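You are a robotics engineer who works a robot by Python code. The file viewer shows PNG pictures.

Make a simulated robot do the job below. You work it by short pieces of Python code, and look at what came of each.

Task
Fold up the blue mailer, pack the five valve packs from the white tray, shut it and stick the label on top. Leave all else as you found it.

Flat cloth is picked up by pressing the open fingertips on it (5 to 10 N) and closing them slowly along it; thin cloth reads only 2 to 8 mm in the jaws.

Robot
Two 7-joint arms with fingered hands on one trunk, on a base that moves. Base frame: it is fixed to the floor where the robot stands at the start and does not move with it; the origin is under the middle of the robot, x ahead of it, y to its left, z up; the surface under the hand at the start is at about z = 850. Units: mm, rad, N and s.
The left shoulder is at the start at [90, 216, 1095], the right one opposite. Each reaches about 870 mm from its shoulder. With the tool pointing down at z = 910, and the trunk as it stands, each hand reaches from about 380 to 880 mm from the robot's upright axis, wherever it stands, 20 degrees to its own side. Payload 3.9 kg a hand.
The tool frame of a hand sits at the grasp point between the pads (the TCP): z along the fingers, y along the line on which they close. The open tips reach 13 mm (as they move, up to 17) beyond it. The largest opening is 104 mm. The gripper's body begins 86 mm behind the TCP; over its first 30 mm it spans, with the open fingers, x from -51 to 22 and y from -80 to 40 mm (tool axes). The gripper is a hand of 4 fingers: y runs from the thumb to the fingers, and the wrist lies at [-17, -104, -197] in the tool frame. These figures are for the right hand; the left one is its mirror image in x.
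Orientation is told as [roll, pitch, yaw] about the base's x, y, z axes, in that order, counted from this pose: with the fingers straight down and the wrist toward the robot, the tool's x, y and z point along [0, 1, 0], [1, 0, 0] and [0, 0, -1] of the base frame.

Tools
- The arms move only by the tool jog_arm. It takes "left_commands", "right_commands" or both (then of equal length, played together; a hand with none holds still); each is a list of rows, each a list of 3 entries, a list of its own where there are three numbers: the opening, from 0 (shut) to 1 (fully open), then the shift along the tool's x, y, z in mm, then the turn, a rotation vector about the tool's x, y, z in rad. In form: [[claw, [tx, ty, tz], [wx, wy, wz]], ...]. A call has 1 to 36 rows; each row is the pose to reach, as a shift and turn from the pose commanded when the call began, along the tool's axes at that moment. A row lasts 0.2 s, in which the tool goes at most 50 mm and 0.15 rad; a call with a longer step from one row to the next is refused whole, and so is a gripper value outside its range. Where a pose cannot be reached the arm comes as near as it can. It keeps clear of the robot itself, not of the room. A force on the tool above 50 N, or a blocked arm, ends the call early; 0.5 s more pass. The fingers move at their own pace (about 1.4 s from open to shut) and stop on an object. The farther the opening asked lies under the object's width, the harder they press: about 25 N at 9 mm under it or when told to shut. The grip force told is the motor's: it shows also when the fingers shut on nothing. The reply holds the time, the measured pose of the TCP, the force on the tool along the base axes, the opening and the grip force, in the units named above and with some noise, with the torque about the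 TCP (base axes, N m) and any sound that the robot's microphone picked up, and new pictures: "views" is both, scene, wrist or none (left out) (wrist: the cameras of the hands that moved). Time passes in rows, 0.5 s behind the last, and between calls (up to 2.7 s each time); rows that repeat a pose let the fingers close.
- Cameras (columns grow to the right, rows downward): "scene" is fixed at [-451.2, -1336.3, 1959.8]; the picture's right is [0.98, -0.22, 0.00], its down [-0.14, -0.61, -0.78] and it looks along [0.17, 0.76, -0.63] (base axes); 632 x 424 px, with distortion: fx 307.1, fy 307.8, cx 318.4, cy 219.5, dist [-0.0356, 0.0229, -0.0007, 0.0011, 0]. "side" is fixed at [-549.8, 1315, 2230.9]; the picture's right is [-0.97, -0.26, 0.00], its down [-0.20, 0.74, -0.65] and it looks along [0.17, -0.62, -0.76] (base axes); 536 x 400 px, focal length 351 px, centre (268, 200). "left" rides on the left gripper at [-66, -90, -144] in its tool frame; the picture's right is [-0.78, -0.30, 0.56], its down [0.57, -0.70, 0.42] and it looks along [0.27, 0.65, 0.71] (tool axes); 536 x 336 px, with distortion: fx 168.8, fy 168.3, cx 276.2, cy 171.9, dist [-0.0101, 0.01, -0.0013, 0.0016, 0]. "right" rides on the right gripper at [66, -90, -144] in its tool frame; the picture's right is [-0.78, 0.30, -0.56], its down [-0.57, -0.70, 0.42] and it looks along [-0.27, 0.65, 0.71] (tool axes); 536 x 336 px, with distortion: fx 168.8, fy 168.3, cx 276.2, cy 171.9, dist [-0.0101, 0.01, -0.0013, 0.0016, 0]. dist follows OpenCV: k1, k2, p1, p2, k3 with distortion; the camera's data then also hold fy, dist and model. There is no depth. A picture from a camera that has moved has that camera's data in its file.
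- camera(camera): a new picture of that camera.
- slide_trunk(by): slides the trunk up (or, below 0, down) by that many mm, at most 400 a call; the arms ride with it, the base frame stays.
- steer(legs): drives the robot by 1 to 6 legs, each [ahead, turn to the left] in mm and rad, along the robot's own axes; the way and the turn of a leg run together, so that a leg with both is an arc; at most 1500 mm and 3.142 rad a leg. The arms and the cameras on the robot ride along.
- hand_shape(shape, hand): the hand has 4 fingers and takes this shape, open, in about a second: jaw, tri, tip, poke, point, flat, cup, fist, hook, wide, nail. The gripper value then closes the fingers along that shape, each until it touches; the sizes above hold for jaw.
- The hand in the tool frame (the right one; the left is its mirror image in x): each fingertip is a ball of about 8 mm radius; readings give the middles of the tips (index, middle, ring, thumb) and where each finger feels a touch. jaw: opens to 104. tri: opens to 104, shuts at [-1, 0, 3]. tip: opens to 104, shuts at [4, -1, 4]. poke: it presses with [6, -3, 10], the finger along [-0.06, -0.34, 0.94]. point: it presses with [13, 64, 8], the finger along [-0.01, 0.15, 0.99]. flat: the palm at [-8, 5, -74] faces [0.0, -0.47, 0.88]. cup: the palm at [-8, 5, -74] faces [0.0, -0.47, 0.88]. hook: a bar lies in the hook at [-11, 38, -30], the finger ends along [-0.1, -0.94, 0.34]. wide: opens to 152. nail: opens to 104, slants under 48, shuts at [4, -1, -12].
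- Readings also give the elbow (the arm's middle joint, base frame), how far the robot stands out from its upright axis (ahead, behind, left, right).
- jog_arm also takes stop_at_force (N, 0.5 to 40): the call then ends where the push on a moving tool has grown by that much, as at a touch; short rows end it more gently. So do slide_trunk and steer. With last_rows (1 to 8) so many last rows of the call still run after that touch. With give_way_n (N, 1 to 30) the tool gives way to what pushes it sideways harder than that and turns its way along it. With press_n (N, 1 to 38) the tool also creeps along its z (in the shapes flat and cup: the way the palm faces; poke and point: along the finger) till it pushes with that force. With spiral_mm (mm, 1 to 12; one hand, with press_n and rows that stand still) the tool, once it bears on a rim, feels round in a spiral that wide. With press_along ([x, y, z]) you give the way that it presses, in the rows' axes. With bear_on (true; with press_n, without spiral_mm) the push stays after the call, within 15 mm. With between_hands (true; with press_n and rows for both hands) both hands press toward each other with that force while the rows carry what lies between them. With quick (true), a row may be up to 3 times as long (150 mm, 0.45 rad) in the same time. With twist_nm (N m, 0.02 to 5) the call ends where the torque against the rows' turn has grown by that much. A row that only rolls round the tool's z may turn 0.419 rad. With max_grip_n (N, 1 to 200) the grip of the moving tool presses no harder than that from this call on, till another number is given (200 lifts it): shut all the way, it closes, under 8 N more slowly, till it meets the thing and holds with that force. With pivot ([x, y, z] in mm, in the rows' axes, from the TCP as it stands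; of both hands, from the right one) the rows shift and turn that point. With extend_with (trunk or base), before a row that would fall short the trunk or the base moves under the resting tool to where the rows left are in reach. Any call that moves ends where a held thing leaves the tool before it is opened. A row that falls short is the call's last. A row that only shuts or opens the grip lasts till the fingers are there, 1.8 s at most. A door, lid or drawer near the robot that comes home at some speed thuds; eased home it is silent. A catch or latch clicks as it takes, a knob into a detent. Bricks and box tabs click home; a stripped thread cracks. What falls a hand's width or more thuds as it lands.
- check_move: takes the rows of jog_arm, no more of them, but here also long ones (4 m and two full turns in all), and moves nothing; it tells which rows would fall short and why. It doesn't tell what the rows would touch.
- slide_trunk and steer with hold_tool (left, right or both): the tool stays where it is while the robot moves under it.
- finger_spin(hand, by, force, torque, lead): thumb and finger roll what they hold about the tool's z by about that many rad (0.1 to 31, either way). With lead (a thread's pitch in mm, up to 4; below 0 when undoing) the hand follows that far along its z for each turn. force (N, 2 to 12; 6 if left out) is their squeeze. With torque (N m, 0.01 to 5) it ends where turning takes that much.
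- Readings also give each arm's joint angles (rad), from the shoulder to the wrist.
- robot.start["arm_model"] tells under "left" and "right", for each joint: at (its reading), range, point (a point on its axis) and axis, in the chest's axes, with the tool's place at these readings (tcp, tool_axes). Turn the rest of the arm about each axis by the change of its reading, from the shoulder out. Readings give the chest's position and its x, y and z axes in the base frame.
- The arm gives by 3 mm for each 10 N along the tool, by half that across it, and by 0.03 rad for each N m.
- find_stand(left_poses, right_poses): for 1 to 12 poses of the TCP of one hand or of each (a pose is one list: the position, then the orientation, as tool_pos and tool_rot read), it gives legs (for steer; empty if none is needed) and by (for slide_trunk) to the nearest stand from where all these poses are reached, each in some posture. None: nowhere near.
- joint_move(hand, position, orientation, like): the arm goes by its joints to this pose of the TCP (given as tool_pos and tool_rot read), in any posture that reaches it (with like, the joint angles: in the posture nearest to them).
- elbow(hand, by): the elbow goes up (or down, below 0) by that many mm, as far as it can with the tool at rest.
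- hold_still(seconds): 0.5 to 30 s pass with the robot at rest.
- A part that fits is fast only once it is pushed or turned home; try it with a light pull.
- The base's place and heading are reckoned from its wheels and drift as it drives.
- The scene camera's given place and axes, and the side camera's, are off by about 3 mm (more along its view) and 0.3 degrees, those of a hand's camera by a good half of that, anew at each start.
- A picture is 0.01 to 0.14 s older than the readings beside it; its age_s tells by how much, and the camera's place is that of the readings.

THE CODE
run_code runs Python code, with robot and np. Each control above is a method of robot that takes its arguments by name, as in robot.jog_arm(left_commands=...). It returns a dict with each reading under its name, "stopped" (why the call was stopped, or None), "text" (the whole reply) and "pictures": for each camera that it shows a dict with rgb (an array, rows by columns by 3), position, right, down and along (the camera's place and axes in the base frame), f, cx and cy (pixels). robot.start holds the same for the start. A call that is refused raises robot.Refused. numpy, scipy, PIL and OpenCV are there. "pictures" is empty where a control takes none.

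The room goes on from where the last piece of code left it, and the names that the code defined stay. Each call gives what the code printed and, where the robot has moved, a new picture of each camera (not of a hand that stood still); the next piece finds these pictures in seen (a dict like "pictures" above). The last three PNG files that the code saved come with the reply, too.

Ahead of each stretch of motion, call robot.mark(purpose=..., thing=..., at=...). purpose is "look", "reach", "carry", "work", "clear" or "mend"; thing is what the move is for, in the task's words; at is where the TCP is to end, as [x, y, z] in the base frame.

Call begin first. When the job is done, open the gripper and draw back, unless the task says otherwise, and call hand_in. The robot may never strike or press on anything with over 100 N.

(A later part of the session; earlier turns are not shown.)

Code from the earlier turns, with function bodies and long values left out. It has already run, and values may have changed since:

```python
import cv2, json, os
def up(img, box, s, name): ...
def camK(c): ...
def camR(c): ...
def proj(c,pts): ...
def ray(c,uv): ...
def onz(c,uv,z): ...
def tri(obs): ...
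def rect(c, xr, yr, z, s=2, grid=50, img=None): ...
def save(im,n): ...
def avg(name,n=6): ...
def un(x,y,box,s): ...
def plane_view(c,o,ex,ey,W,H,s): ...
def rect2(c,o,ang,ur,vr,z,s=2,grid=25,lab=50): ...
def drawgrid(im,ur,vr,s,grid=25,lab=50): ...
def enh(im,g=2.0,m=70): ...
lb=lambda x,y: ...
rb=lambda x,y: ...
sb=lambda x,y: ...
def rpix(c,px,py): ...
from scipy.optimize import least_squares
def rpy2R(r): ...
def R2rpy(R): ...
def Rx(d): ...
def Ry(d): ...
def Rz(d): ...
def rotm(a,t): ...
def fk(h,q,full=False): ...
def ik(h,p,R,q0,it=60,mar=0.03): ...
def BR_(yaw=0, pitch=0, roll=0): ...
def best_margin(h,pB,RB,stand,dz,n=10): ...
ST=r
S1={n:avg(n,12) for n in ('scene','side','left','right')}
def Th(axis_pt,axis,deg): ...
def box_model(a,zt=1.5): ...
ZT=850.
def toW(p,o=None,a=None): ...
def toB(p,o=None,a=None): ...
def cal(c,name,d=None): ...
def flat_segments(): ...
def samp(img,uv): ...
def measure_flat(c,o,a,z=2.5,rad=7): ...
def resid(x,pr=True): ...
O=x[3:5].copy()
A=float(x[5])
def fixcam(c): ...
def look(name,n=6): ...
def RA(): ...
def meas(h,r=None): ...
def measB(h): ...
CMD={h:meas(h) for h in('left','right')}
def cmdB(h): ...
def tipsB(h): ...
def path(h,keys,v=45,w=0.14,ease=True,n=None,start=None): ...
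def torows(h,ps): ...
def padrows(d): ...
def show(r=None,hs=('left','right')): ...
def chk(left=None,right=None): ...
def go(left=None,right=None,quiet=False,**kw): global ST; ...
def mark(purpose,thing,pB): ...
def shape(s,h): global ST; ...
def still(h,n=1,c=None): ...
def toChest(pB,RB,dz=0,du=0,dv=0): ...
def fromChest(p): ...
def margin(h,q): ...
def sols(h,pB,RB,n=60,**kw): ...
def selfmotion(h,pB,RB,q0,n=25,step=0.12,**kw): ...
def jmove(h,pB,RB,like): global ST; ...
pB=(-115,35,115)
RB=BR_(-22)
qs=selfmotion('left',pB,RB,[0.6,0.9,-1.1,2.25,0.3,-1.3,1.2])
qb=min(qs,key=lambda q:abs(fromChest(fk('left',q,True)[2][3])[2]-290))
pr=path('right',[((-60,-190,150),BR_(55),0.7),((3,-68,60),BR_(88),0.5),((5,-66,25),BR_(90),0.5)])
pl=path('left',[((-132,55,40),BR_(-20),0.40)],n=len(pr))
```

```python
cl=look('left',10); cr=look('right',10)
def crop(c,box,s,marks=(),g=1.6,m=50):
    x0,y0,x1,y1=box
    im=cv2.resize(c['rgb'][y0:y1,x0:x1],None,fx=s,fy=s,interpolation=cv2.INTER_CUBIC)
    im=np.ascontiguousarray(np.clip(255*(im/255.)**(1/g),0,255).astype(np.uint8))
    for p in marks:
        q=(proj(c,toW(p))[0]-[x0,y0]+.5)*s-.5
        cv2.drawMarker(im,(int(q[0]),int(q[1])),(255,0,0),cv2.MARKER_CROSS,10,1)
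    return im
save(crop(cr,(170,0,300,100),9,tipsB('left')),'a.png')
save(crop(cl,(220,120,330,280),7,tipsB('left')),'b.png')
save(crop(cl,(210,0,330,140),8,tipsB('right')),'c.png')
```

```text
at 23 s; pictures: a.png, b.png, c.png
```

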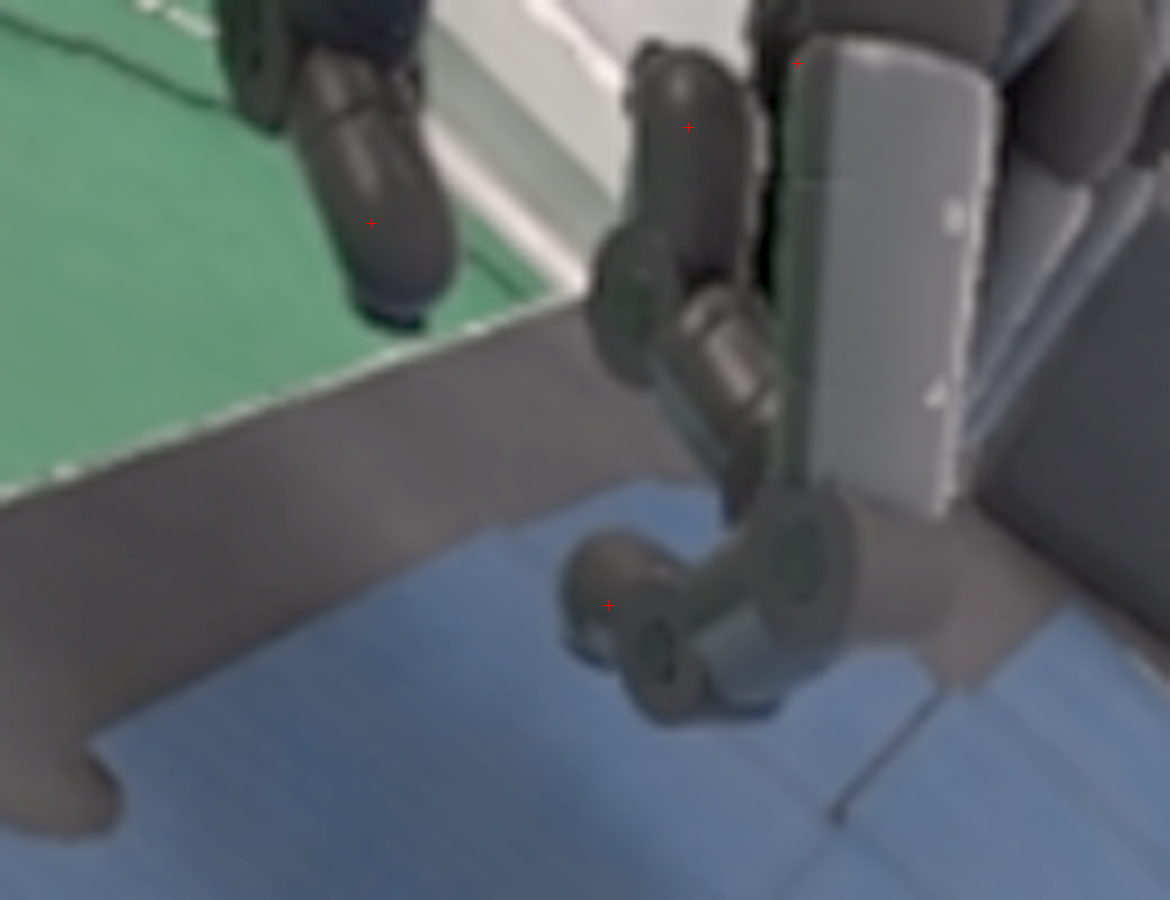

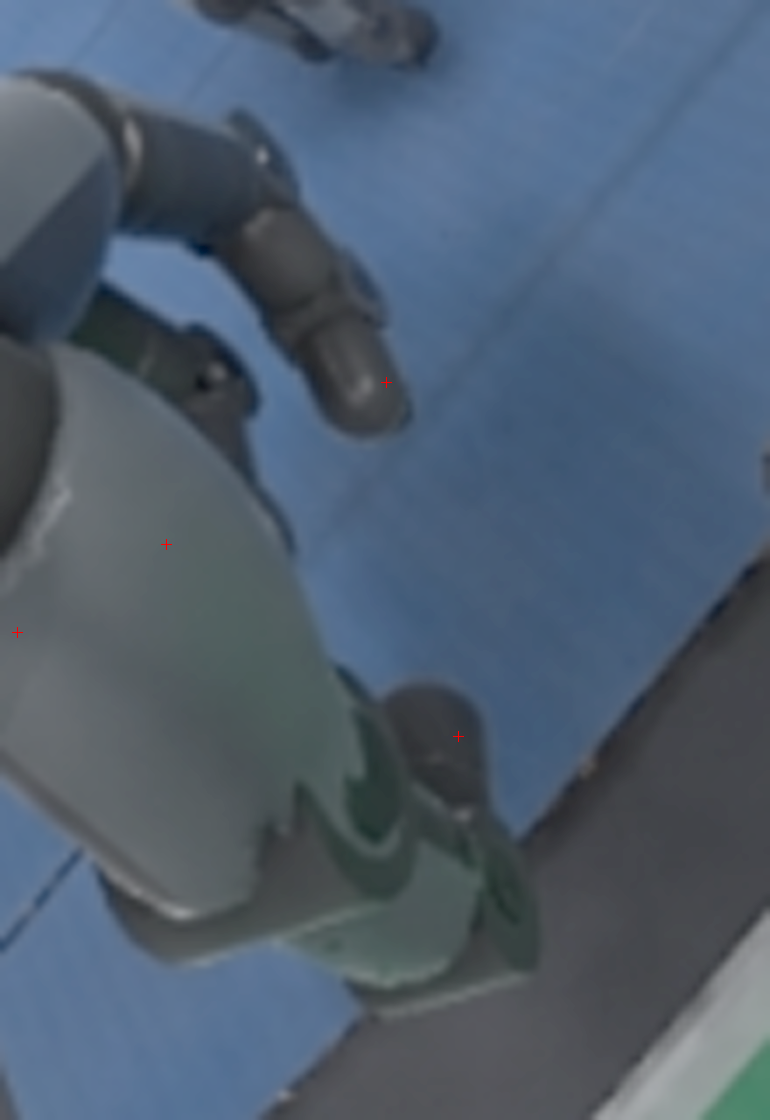

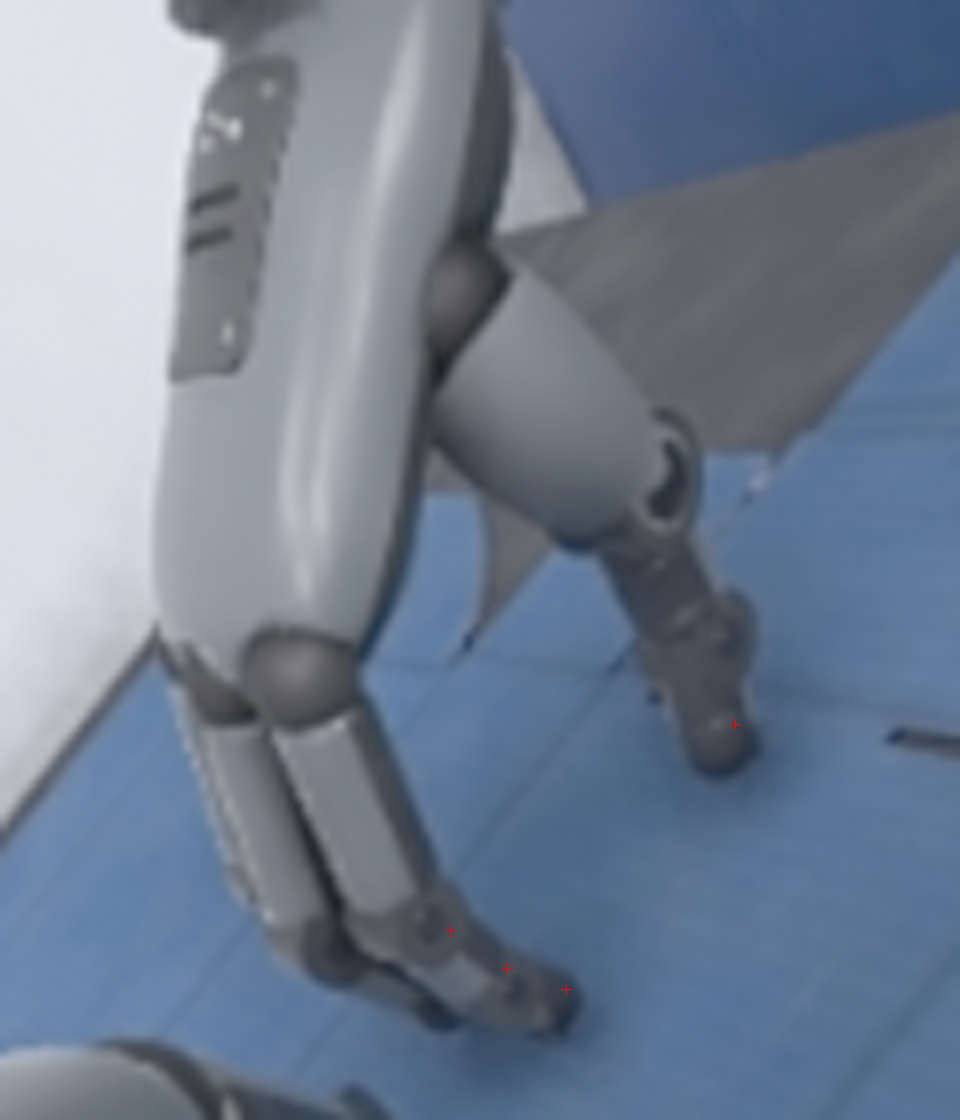

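```python
def on_tool_plane(c,uv,h,xv):
    p,R=meas(h); o=R.T@(np.array(c['position'])-p); v=ray(c,uv)@R
    t=(xv-o[0])/v[:,0]; return o+v*t[:,None]
f=lambda x,y:un(x,y,(170,0),9)
print('thumb nail, ball, pad front, dip',on_tool_plane(cr,[f(392,328),f(400,255),f(455,250),f(300,60)],'left',-1.6))
print('index nail, ball, dip, pip',on_tool_plane(cr,[f(585,658),f(615,585),f(680,665),f(830,560)],'left',-10))
ur=(-200,100); vr=(-300,200)
def overlay_flat(im,ur,vr,s):
    P,_=box_model({})
    for k,v in P.items():
        q=np.c_[(vr[1]-v[:,1])*s,(ur[1]-v[:,0])*s]
        cv2.polylines(im,[np.round(q*16).astype(np.int32)],True,(255,80,80),1,cv2.LINE_AA,4)
    return im
save(overlay_flat(enh(rect2(cl,O,A,ur,vr,853,3)),ur,vr,3),'a.png')
save(overlay_flat(enh(rect2(cr,O,A,ur,vr,853,3)),ur,vr,3),'b.png')
```

```text
thumb nail, ball, pad front, dip [[ -1.6  -23.1   -6.62]
 [ -1.6  -24.93 -14.15]
 [ -1.6  -17.38 -20.58]
 [ -1.6  -46.45 -19.92]]
index nail, ball, dip, pip [[-10.    27.08  -4.15]
 [-10.    26.72 -14.3 ]
 [-10.    39.18 -14.44]
 [-10.    49.61 -38.02]]
at 23 s; pictures: a.png, b.png
```

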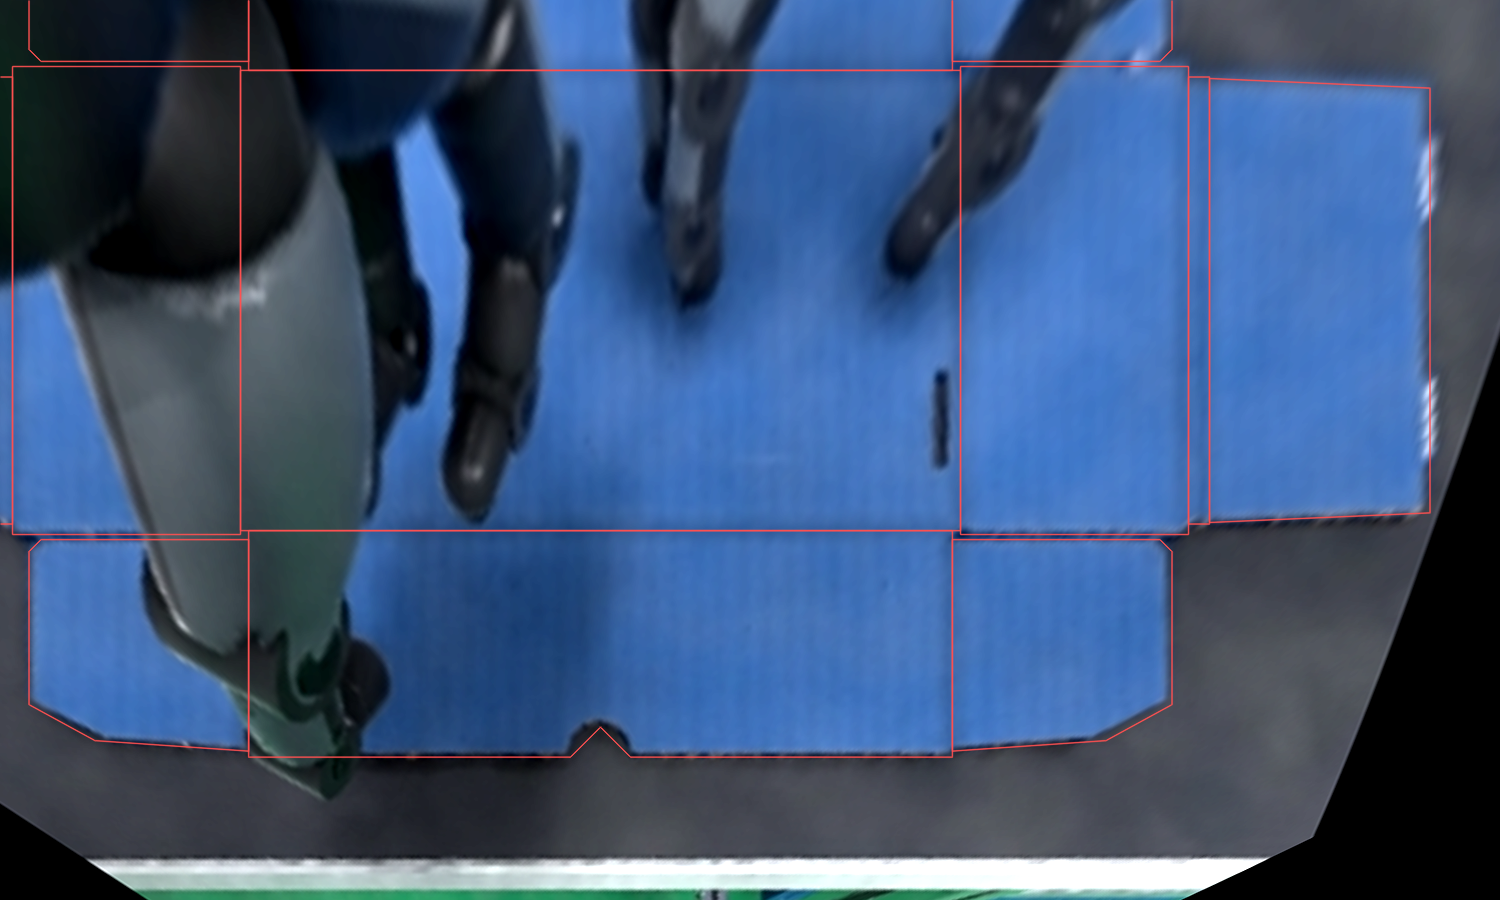

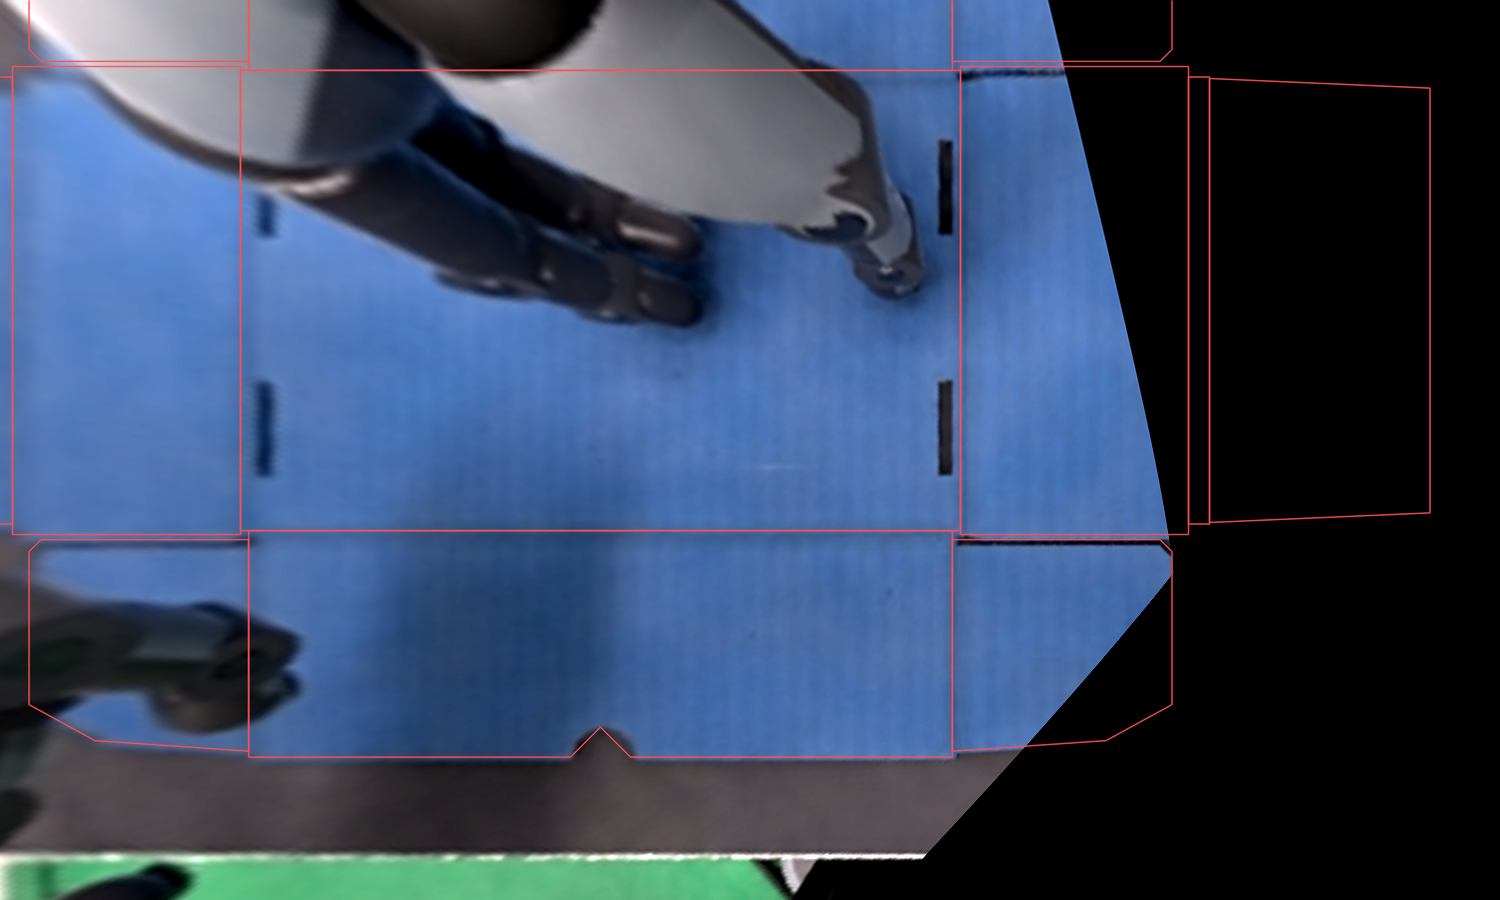

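```python
NT={'left':np.array([-1.6,-24,-3.5]),'right':np.array([1.6,-24,-3.5])}
def at(pt,R,off): return np.array(pt,float)-R@off
R1=BR_(-10,-6)
p1=at((-160,60,5),R1,NT['left'])
mark('reach','blue mailer',p1)
go(path('left',[(p1,R1,0.40)],v=20),quiet=True)
go(still('left',4),press_n=3)
p,R=measB('left'); print('nail',p+R@NT['left'])
```

```text
left pos [-134.92   58.67   -1.8 ] rpy [  0.17  -6.13 -10.06] cmd [-134.92   58.67   -1.8 ] F [-0.5   0.58  0.5 ] T [-0.0, 0.01, 0.0] open 41.7 grip 0.0
   tips [[-111.5, 44.3, 12.7], [-141.7, 70.8, 42.9], [-143.1, 90.7, 50.8], [-166.3, 62.6, 8.6]] q [0.84, 0.695, -1.566, 2.21, 0.051, -1.503, 1.684] elbow [-247.62  440.34  204.1 ]
  > left_mean force: [-0.04, -0.15, 0.0]
  > left_touch: [-, -, -, [-3.8, -32.6, -4.9]]
  > right_mean force: [-1.64, -1.34, 12.05]
  > right_still pressing with: 12
  > right_touch: [[13.8, 36.3, 11.6], [-8.3, 31.9, 13.0], -, [3.3, -39.3, 12.9]]
  > left joints allow a turn about the tool's z of: [1.745, -0.698]
nail [-159.07   61.32   -0.89]
at 26 s; pictures: scene, left, side
```

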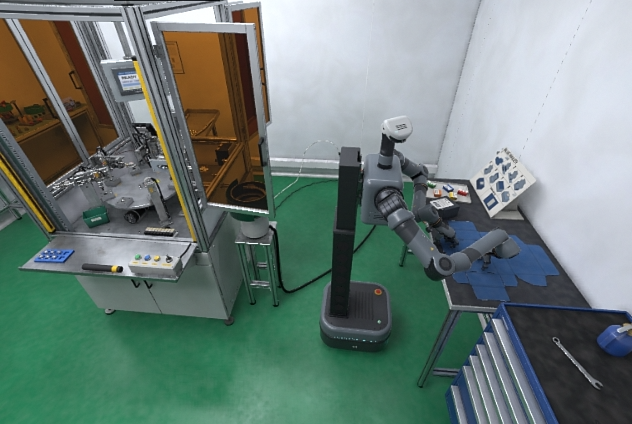

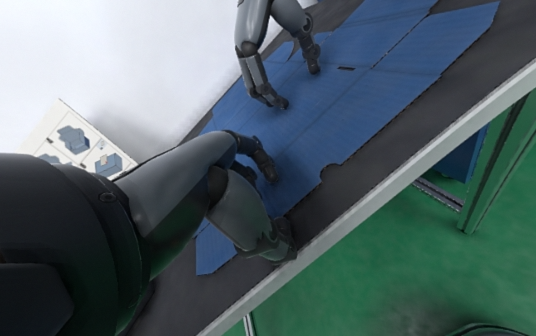

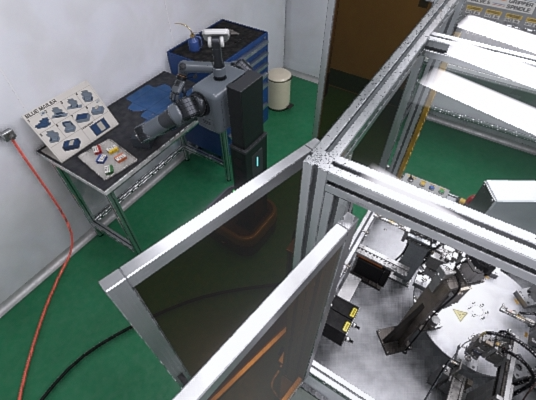

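```python
p,R=cmdB('left')
mark('work','blue mailer',p+[12,0,0])
ps=[(p+[d,0,0],R,0.40) for d in (0,2,4,6,8,10,12,13)]
try:
    go(ps,press_n=3,stop_at_force=7)
except robot.Refused as e: print('refused',e)
p,R=measB('left'); print('nail',p+R@NT['left'])
cr=look('right',6); cl=look('left',6)
save(crop(cr,(170,20,300,120),9,tipsB('left')),'a.png')
save(crop(cl,(220,120,380,280),6,tipsB('left')),'b.png')
```

```text
left pos [-129.35   57.28   -1.1 ] rpy [ -0.06  -6.07 -10.17] cmd [-129.35   57.28   -1.1 ] F [-3.23 -0.07  0.6 ] T [-0.04, -0.02, 0.05] open 41.4 grip 0.0
   tips [[-105.9, 42.9, 13.4], [-136.1, 69.6, 43.6], [-137.3, 89.5, 51.4], [-159.7, 62.0, 8.9]] q [0.841, 0.696, -1.552, 2.197, 0.065, -1.487, 1.672] elbow [-244.95  441.5   206.  ]
  > left_touch: [-, -, -, [2.7, -26.2, -3.2]]
  > right_still pressing with: 12
  > right_touch: [[15.2, 37.0, 12.0], [-9.0, 31.5, 12.4], -, [3.3, -39.3, 11.0]]
  > left joints allow a turn about the tool's z of: [1.745, -0.698]
  > stopped in row 7 (left hand): the force on the tool changed by as much as was asked; the commanded pose now lies on the row's line, as far along as the tool got
nail [-153.49   59.99   -0.16]
at 28 s; pictures: scene, left, side, a.png, b.png
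```

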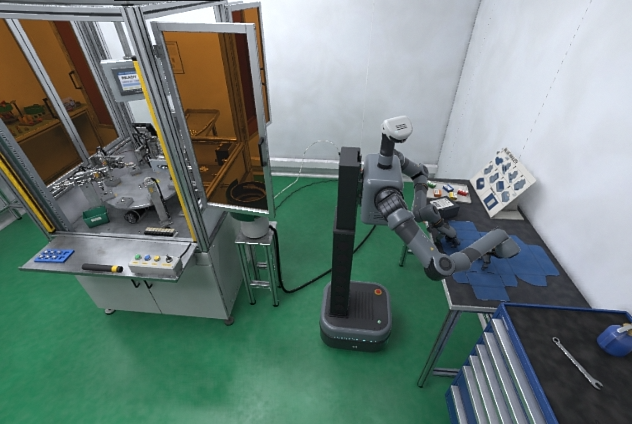

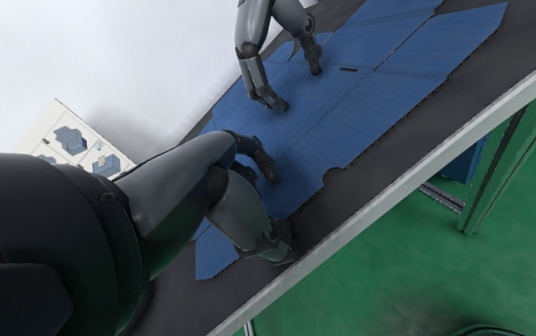

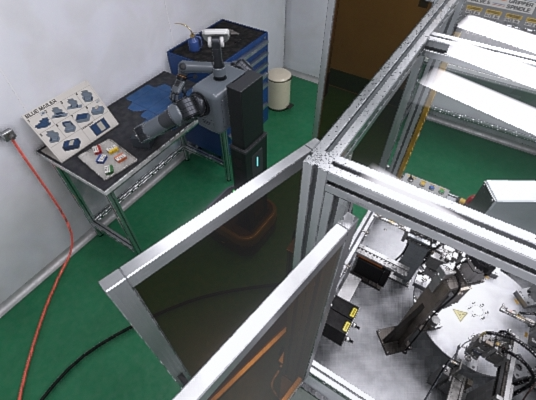

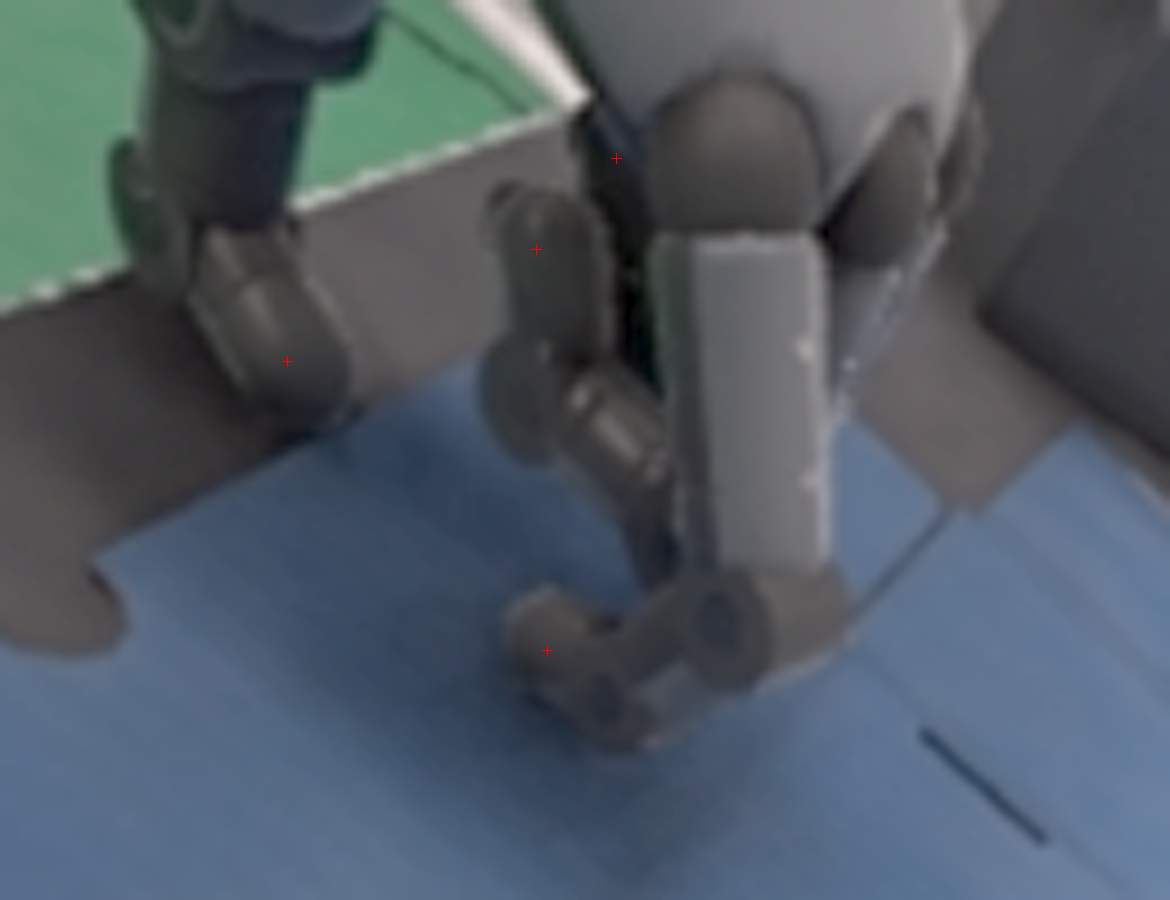

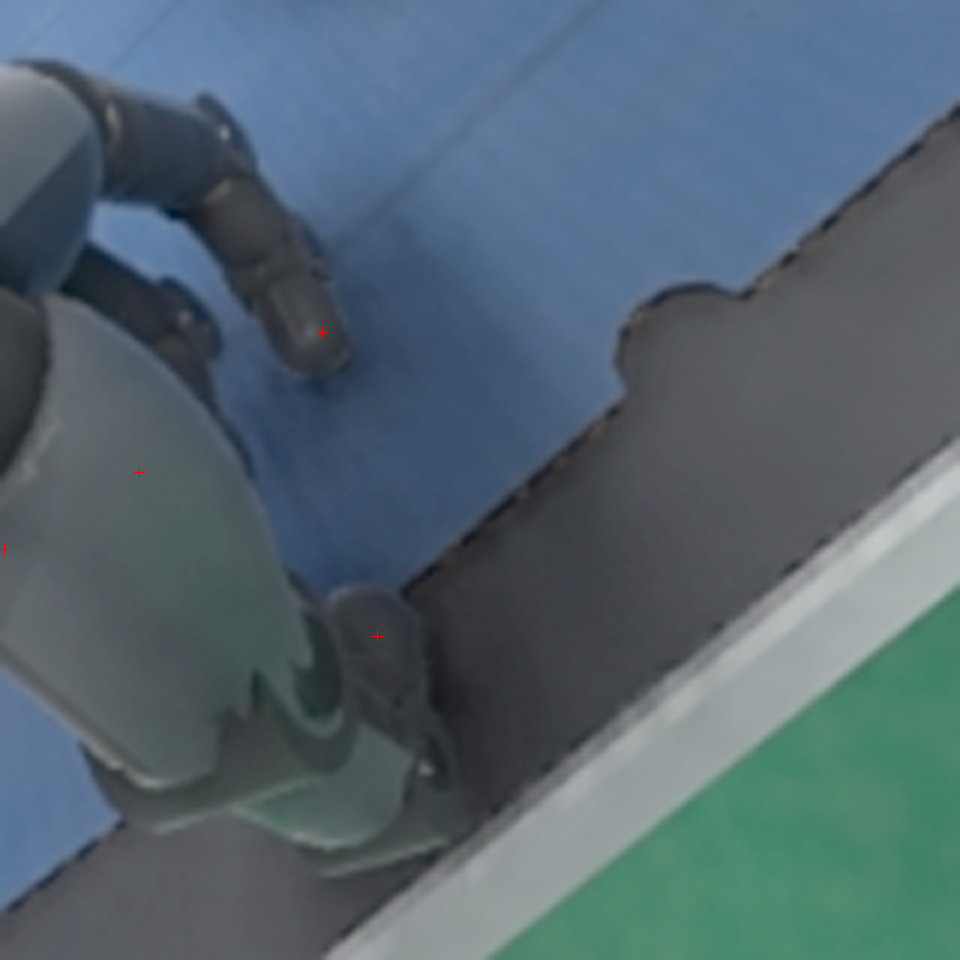

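```python
p,R=cmdB('left')
mark('work','blue mailer',p+[2,0,18])
ps=[(p+[75*(1-np.cos(np.arcsin(z/75))),0,z],R,0.40) for z in (0,2,5,9,14,18)]
go(ps,press_n=4,press_along=(R.T@[1,0,0]).tolist())
p,R=measB('left'); print('nail',p+R@NT['left'])
cr=look('right',6); cl=look('left',6)
save(crop(cr,(120,0,300,130),7,tipsB('left')),'a.png')
save(crop(cl,(220,120,380,280),6,tipsB('left')),'b.png')
```

```text
left pos [-125.35   58.22   17.  ] rpy [ -0.06  -6.13 -10.17] cmd [-125.35   58.22   17.  ] F [-0.45 -0.25  0.  ] T [0.01, -0.02, -0.02] open 41.4 grip 0.1
   tips [[-101.9, 43.9, 31.5], [-132.1, 70.6, 61.7], [-133.4, 90.5, 69.5], [-155.5, 64.0, 27.2]] q [0.857, 0.705, -1.517, 2.231, 0.099, -1.515, 1.649] elbow [-239.88  443.4   213.4 ]
  > right_still pressing with: 12
  > right_touch: [[14.4, 36.1, 13.4], [-9.5, 32.0, 12.7], -, [3.9, -39.9, 12.2]]
  > left joints allow a turn about the tool's z of: [1.396, -0.698]
nail [-149.49   60.93   17.92]
at 30 s; pictures: scene, left, side, a.png, b.png
```

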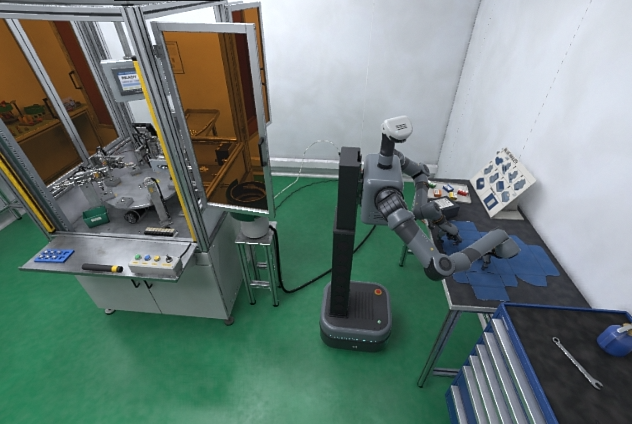

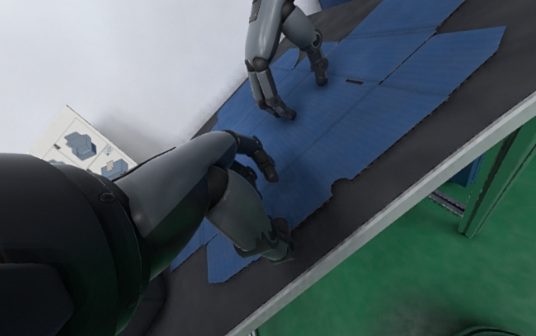

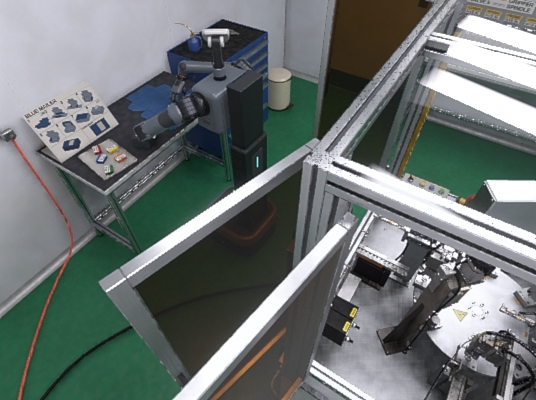

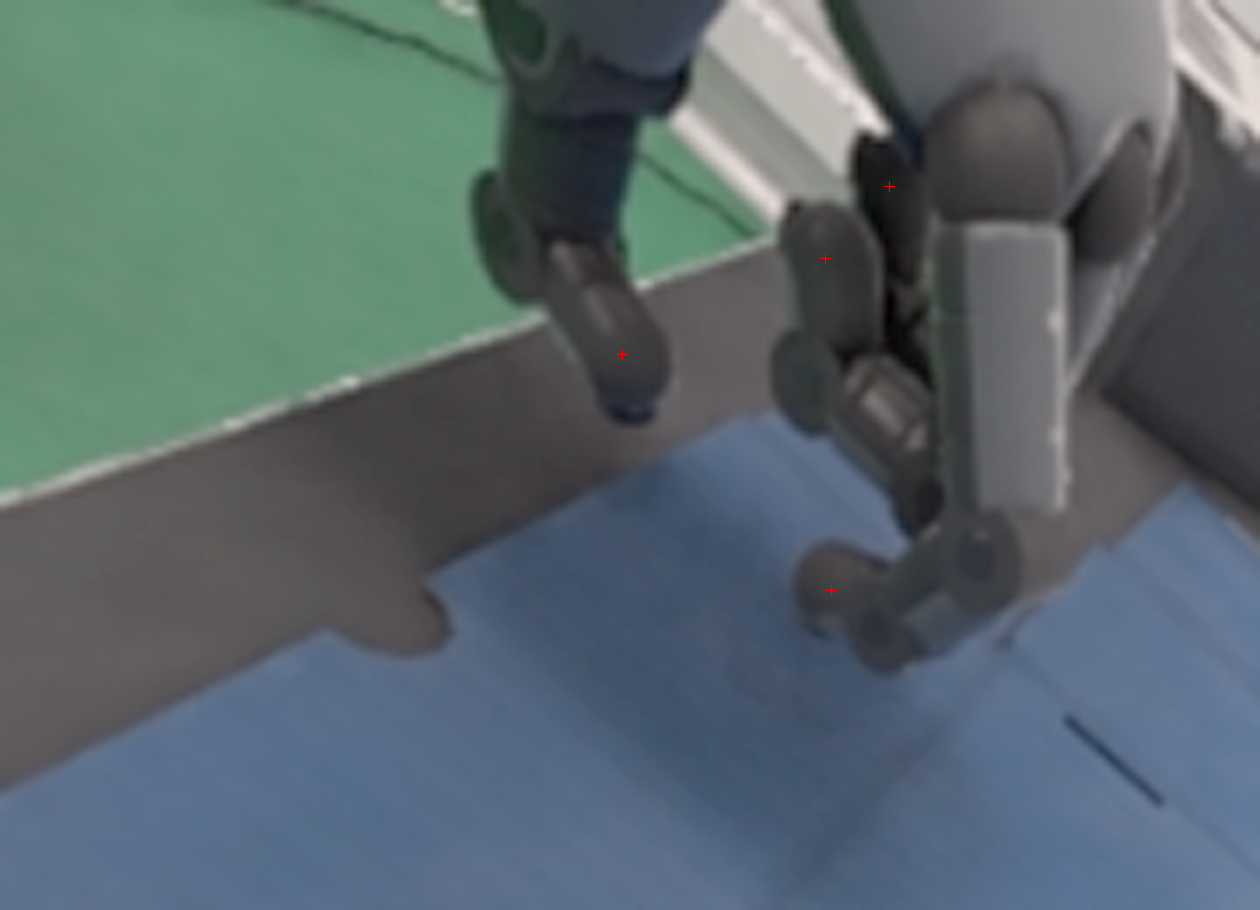

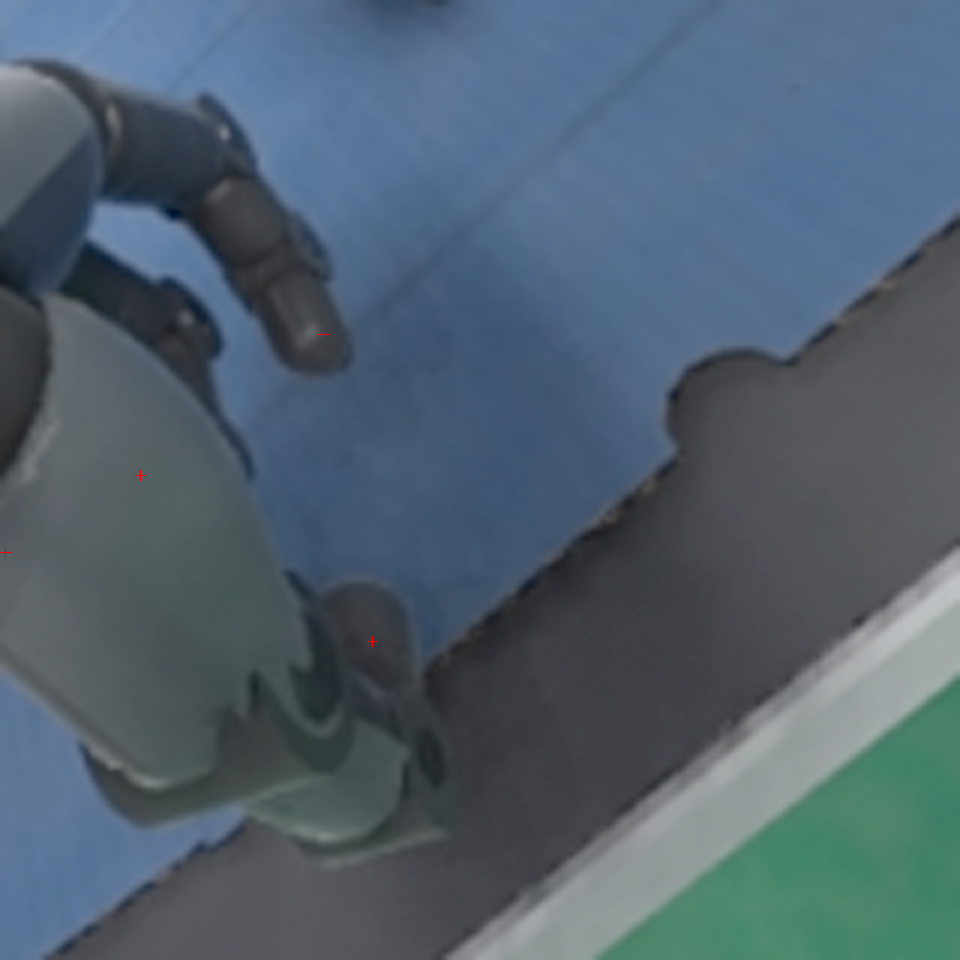

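```python
ANG={}
def overlay(c,ang,box=None,s=3,only=None,marks=(),o=None,a=None,g=1.6):
    H_,W_=c['rgb'].shape[:2]; box=(0,0,W_,H_) if box is None else box
    im=crop(c,box,s,marks,g); P,_=box_model(ang)
    for k,v in P.items():
        if only and k not in only: continue
        vv=np.vstack([np.linspace(v[i],v[(i+1)%len(v)],8) for i in range(len(v))])
        uv=proj(c,toW(vv,o,a)); q=(uv-box[:2]+.5)*s-.5
        for i in range(len(q)-1):
            if np.abs(q[i:i+2]).max()<5000: cv2.line(im,tuple(np.round(q[i]*16).astype(int)),tuple(np.round(q[i+1]*16).astype(int)),(255,70,70),1,cv2.LINE_AA,4)
    return im
def edge_obs(c,ang,edges,rad=5,o=None,a=None,step=12,mode='sil'):
    P,_=box_model(ang); out=[]; H_,W_=c['rgb'].shape[:2]
    for k,i in edges:
        v=P[k]; p,q=v[i],v[(i+1)%len(v)]; m=max(1,int(np.linalg.norm(q-p)/step))
        for j in range(m):
            t=(j+.5)/m; uv=proj(c,toW(np.array([p+(q-p)*t,p+(q-p)*(t+.01)]),o,a)); d=uv[1]-uv[0]
            if np.linalg.norm(d)<1e-6: continue
            d/=np.linalg.norm(d); n=np.array([-d[1],d[0]]); ds=np.arange(-rad,rad+.01,.25)
            G=uv[0]+np.linspace(-2,2,5)[:,None,None]*d+ds[None,:,None]*n
            if G.min()<1 or G[...,0].max()>W_-2 or G[...,1].max()>H_-2: continue
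            im=samp(c['rgb'],G).mean(0); b=(im[:,2]-im[:,0])/(im.sum(1)+30)
            if mode=='sil' and not (max(b[0],b[-1])>0.17 and min(b[0],b[-1])<0.08): continue
            gr=np.linalg.norm(np.gradient(im,axis=0),axis=1); ii=gr.argmax()
            if gr[ii]<0.8: continue
            w=np.clip(gr-gr[ii]*.6,0,None)*(np.abs(ds-ds[ii])<1.6)
            out.append((k,i,t,uv[0]+n*(w*ds).sum()/w.sum(),n))
    return out
def fit(cams,ang,free,edges,pose=False,rad=(8,4,3),mode='sil',verbose=True):
    ang=dict(ang); o=O.copy(); a=A
    for rd in rad:
        obs=[(c,edge_obs(c,ang,edges,rd,o,a,mode=mode)) for c in cams]
        def un_(x):
            an=dict(ang); an.update(zip(free,x)); 
            return an,(x[len(free):len(free)+2] if pose else o),(np.radians(x[-1]) if pose else a)
        def res(x):
            an,oo,aa=un_(x); P,_=box_model(an); rr=[]
            for c,ob in obs:
                if not ob: continue
                pts=np.array([P[k][i]+(P[k][(i+1)%len(P[k])]-P[k][i])*t for k,i,t,_,_ in ob])
                rr.append(((proj(c,toW(pts,oo,aa))-np.array([b[3] for b in ob]))*np.array([b[4] for b in ob])).sum(1))
            rr.append((x-x0)*0.02); return np.concatenate(rr)
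        x0=np.array([ang.get(k,0) for k in free]+([o[0],o[1],np.degrees(a)] if pose else []),float)
        so=least_squares(res,x0,loss='cauchy',f_scale=0.7); ang,o,a=un_(so.x)
    if verbose: print({k:round(float(ang[k]),1) for k in free},'n',[len(b) for _,b in obs],'med',round(float(np.median(np.abs(so.fun))),2),('pose',toB(np.r_[o,ZT])[:2],round(np.degrees(a-A),2)) if pose else '')
    return ang,o,a
def alledges(keys):
    P,_=box_model({}); return [(k,i) for k in keys for i in range(len(P[k]))]
for c in ([cr],[cl]): an,_,_=fit(c,{'F':5},['F'],[('F',1),('F',4)])
save(overlay(cr,an,(0,0,340,260),4),'a.png'); save(overlay(cl,an,(160,0,536,336),3),'b.png')
```

```text
{'F': 1.6} n [15] med 0.42 
{'F': 3.7} n [13] med 0.41
at 30 s; pictures: a.png, b.png
```

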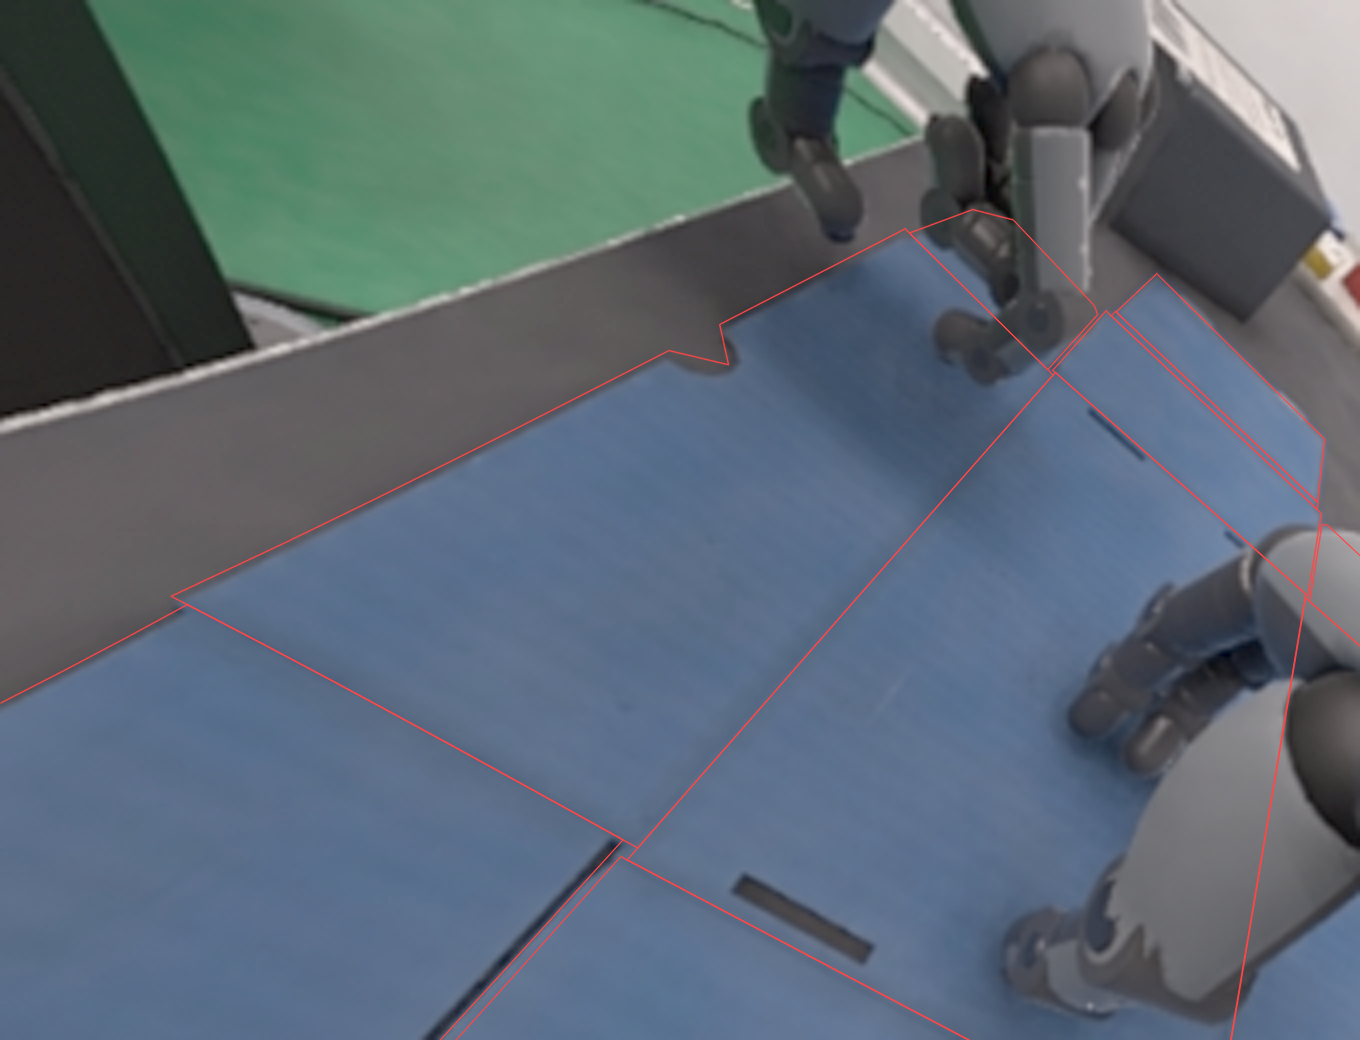

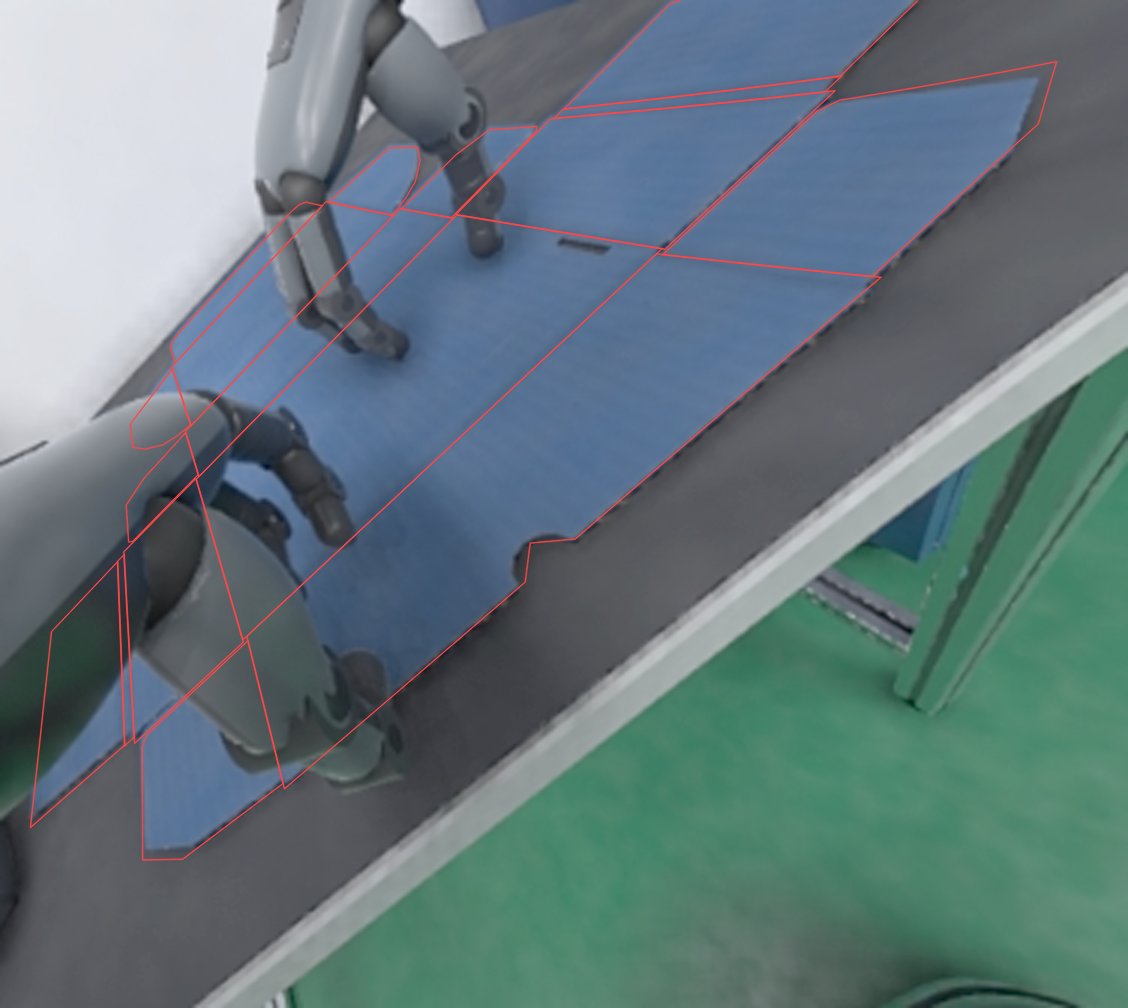

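```python
cr=look('right',20); cl=look('left',20)
pL,RL=meas('left')
tl=lambda p:RL.T@(p-pL)
fr=lambda x,y:un(x,y,(120,0),7); fl=lambda x,y:un(x,y,(220,120),6)
for n,a,b in [('thumb dip disc',fr(497,235),fl(430,755)),('index dip',fr(880,635),fl(322,258)),('index pip',fr(985,555),fl(228,130)),('thumb ball',fr(628,365),fl(372,620)),('index ball',fr(832,578),fl(312,338))]:
    p=tri([(cr,a),(cl,b)]); print(n,tl(p[0]),p[1])
def lcrop(c,box,s,g=2.0):
    x0,y0,x1,y1=box; im=cv2.resize(c['rgb'][y0:y1,x0:x1].astype(np.float32),None,fx=s,fy=s,interpolation=cv2.INTER_LANCZOS4)
    im=im+1.0*(im-cv2.GaussianBlur(im,(0,0),s*0.9))
    return np.clip(255*(np.clip(im,0,255)/255.)**(1/g),0,255).astype(np.uint8)
save(lcrop(cr,(180,15,265,105),12),'a.png')
save(np.hstack([lcrop(S1['left'],(275,235,320,285),14),lcrop(S1['right'],(230,235,275,285),14)]),'b.png')
save(lcrop(cl,(245,55,345,130),12),'c.png')
```

```text
thumb dip disc [ -6.02 -50.38 -19.4 ] [array([ 1. , -0.2]), array([1.4, 0.3])]
index dip [-16.4   40.45 -14.86] [array([-0.4,  0.2]), array([-0.5, -0.1])]
index pip [-19.9   52.85 -40.88] [array([ 0.2, -0.1]), array([0.3, 0.1])]
thumb ball [ -1.01 -26.64 -13.56] [array([ 0.2, -0.1]), array([0.2, 0. ])]
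index ball [ -8.86  25.99 -13.44] [array([ 0.3, -0.2]), array([0.4, 0.1])]
at 30 s; pictures: a.png, b.png, c.png
```

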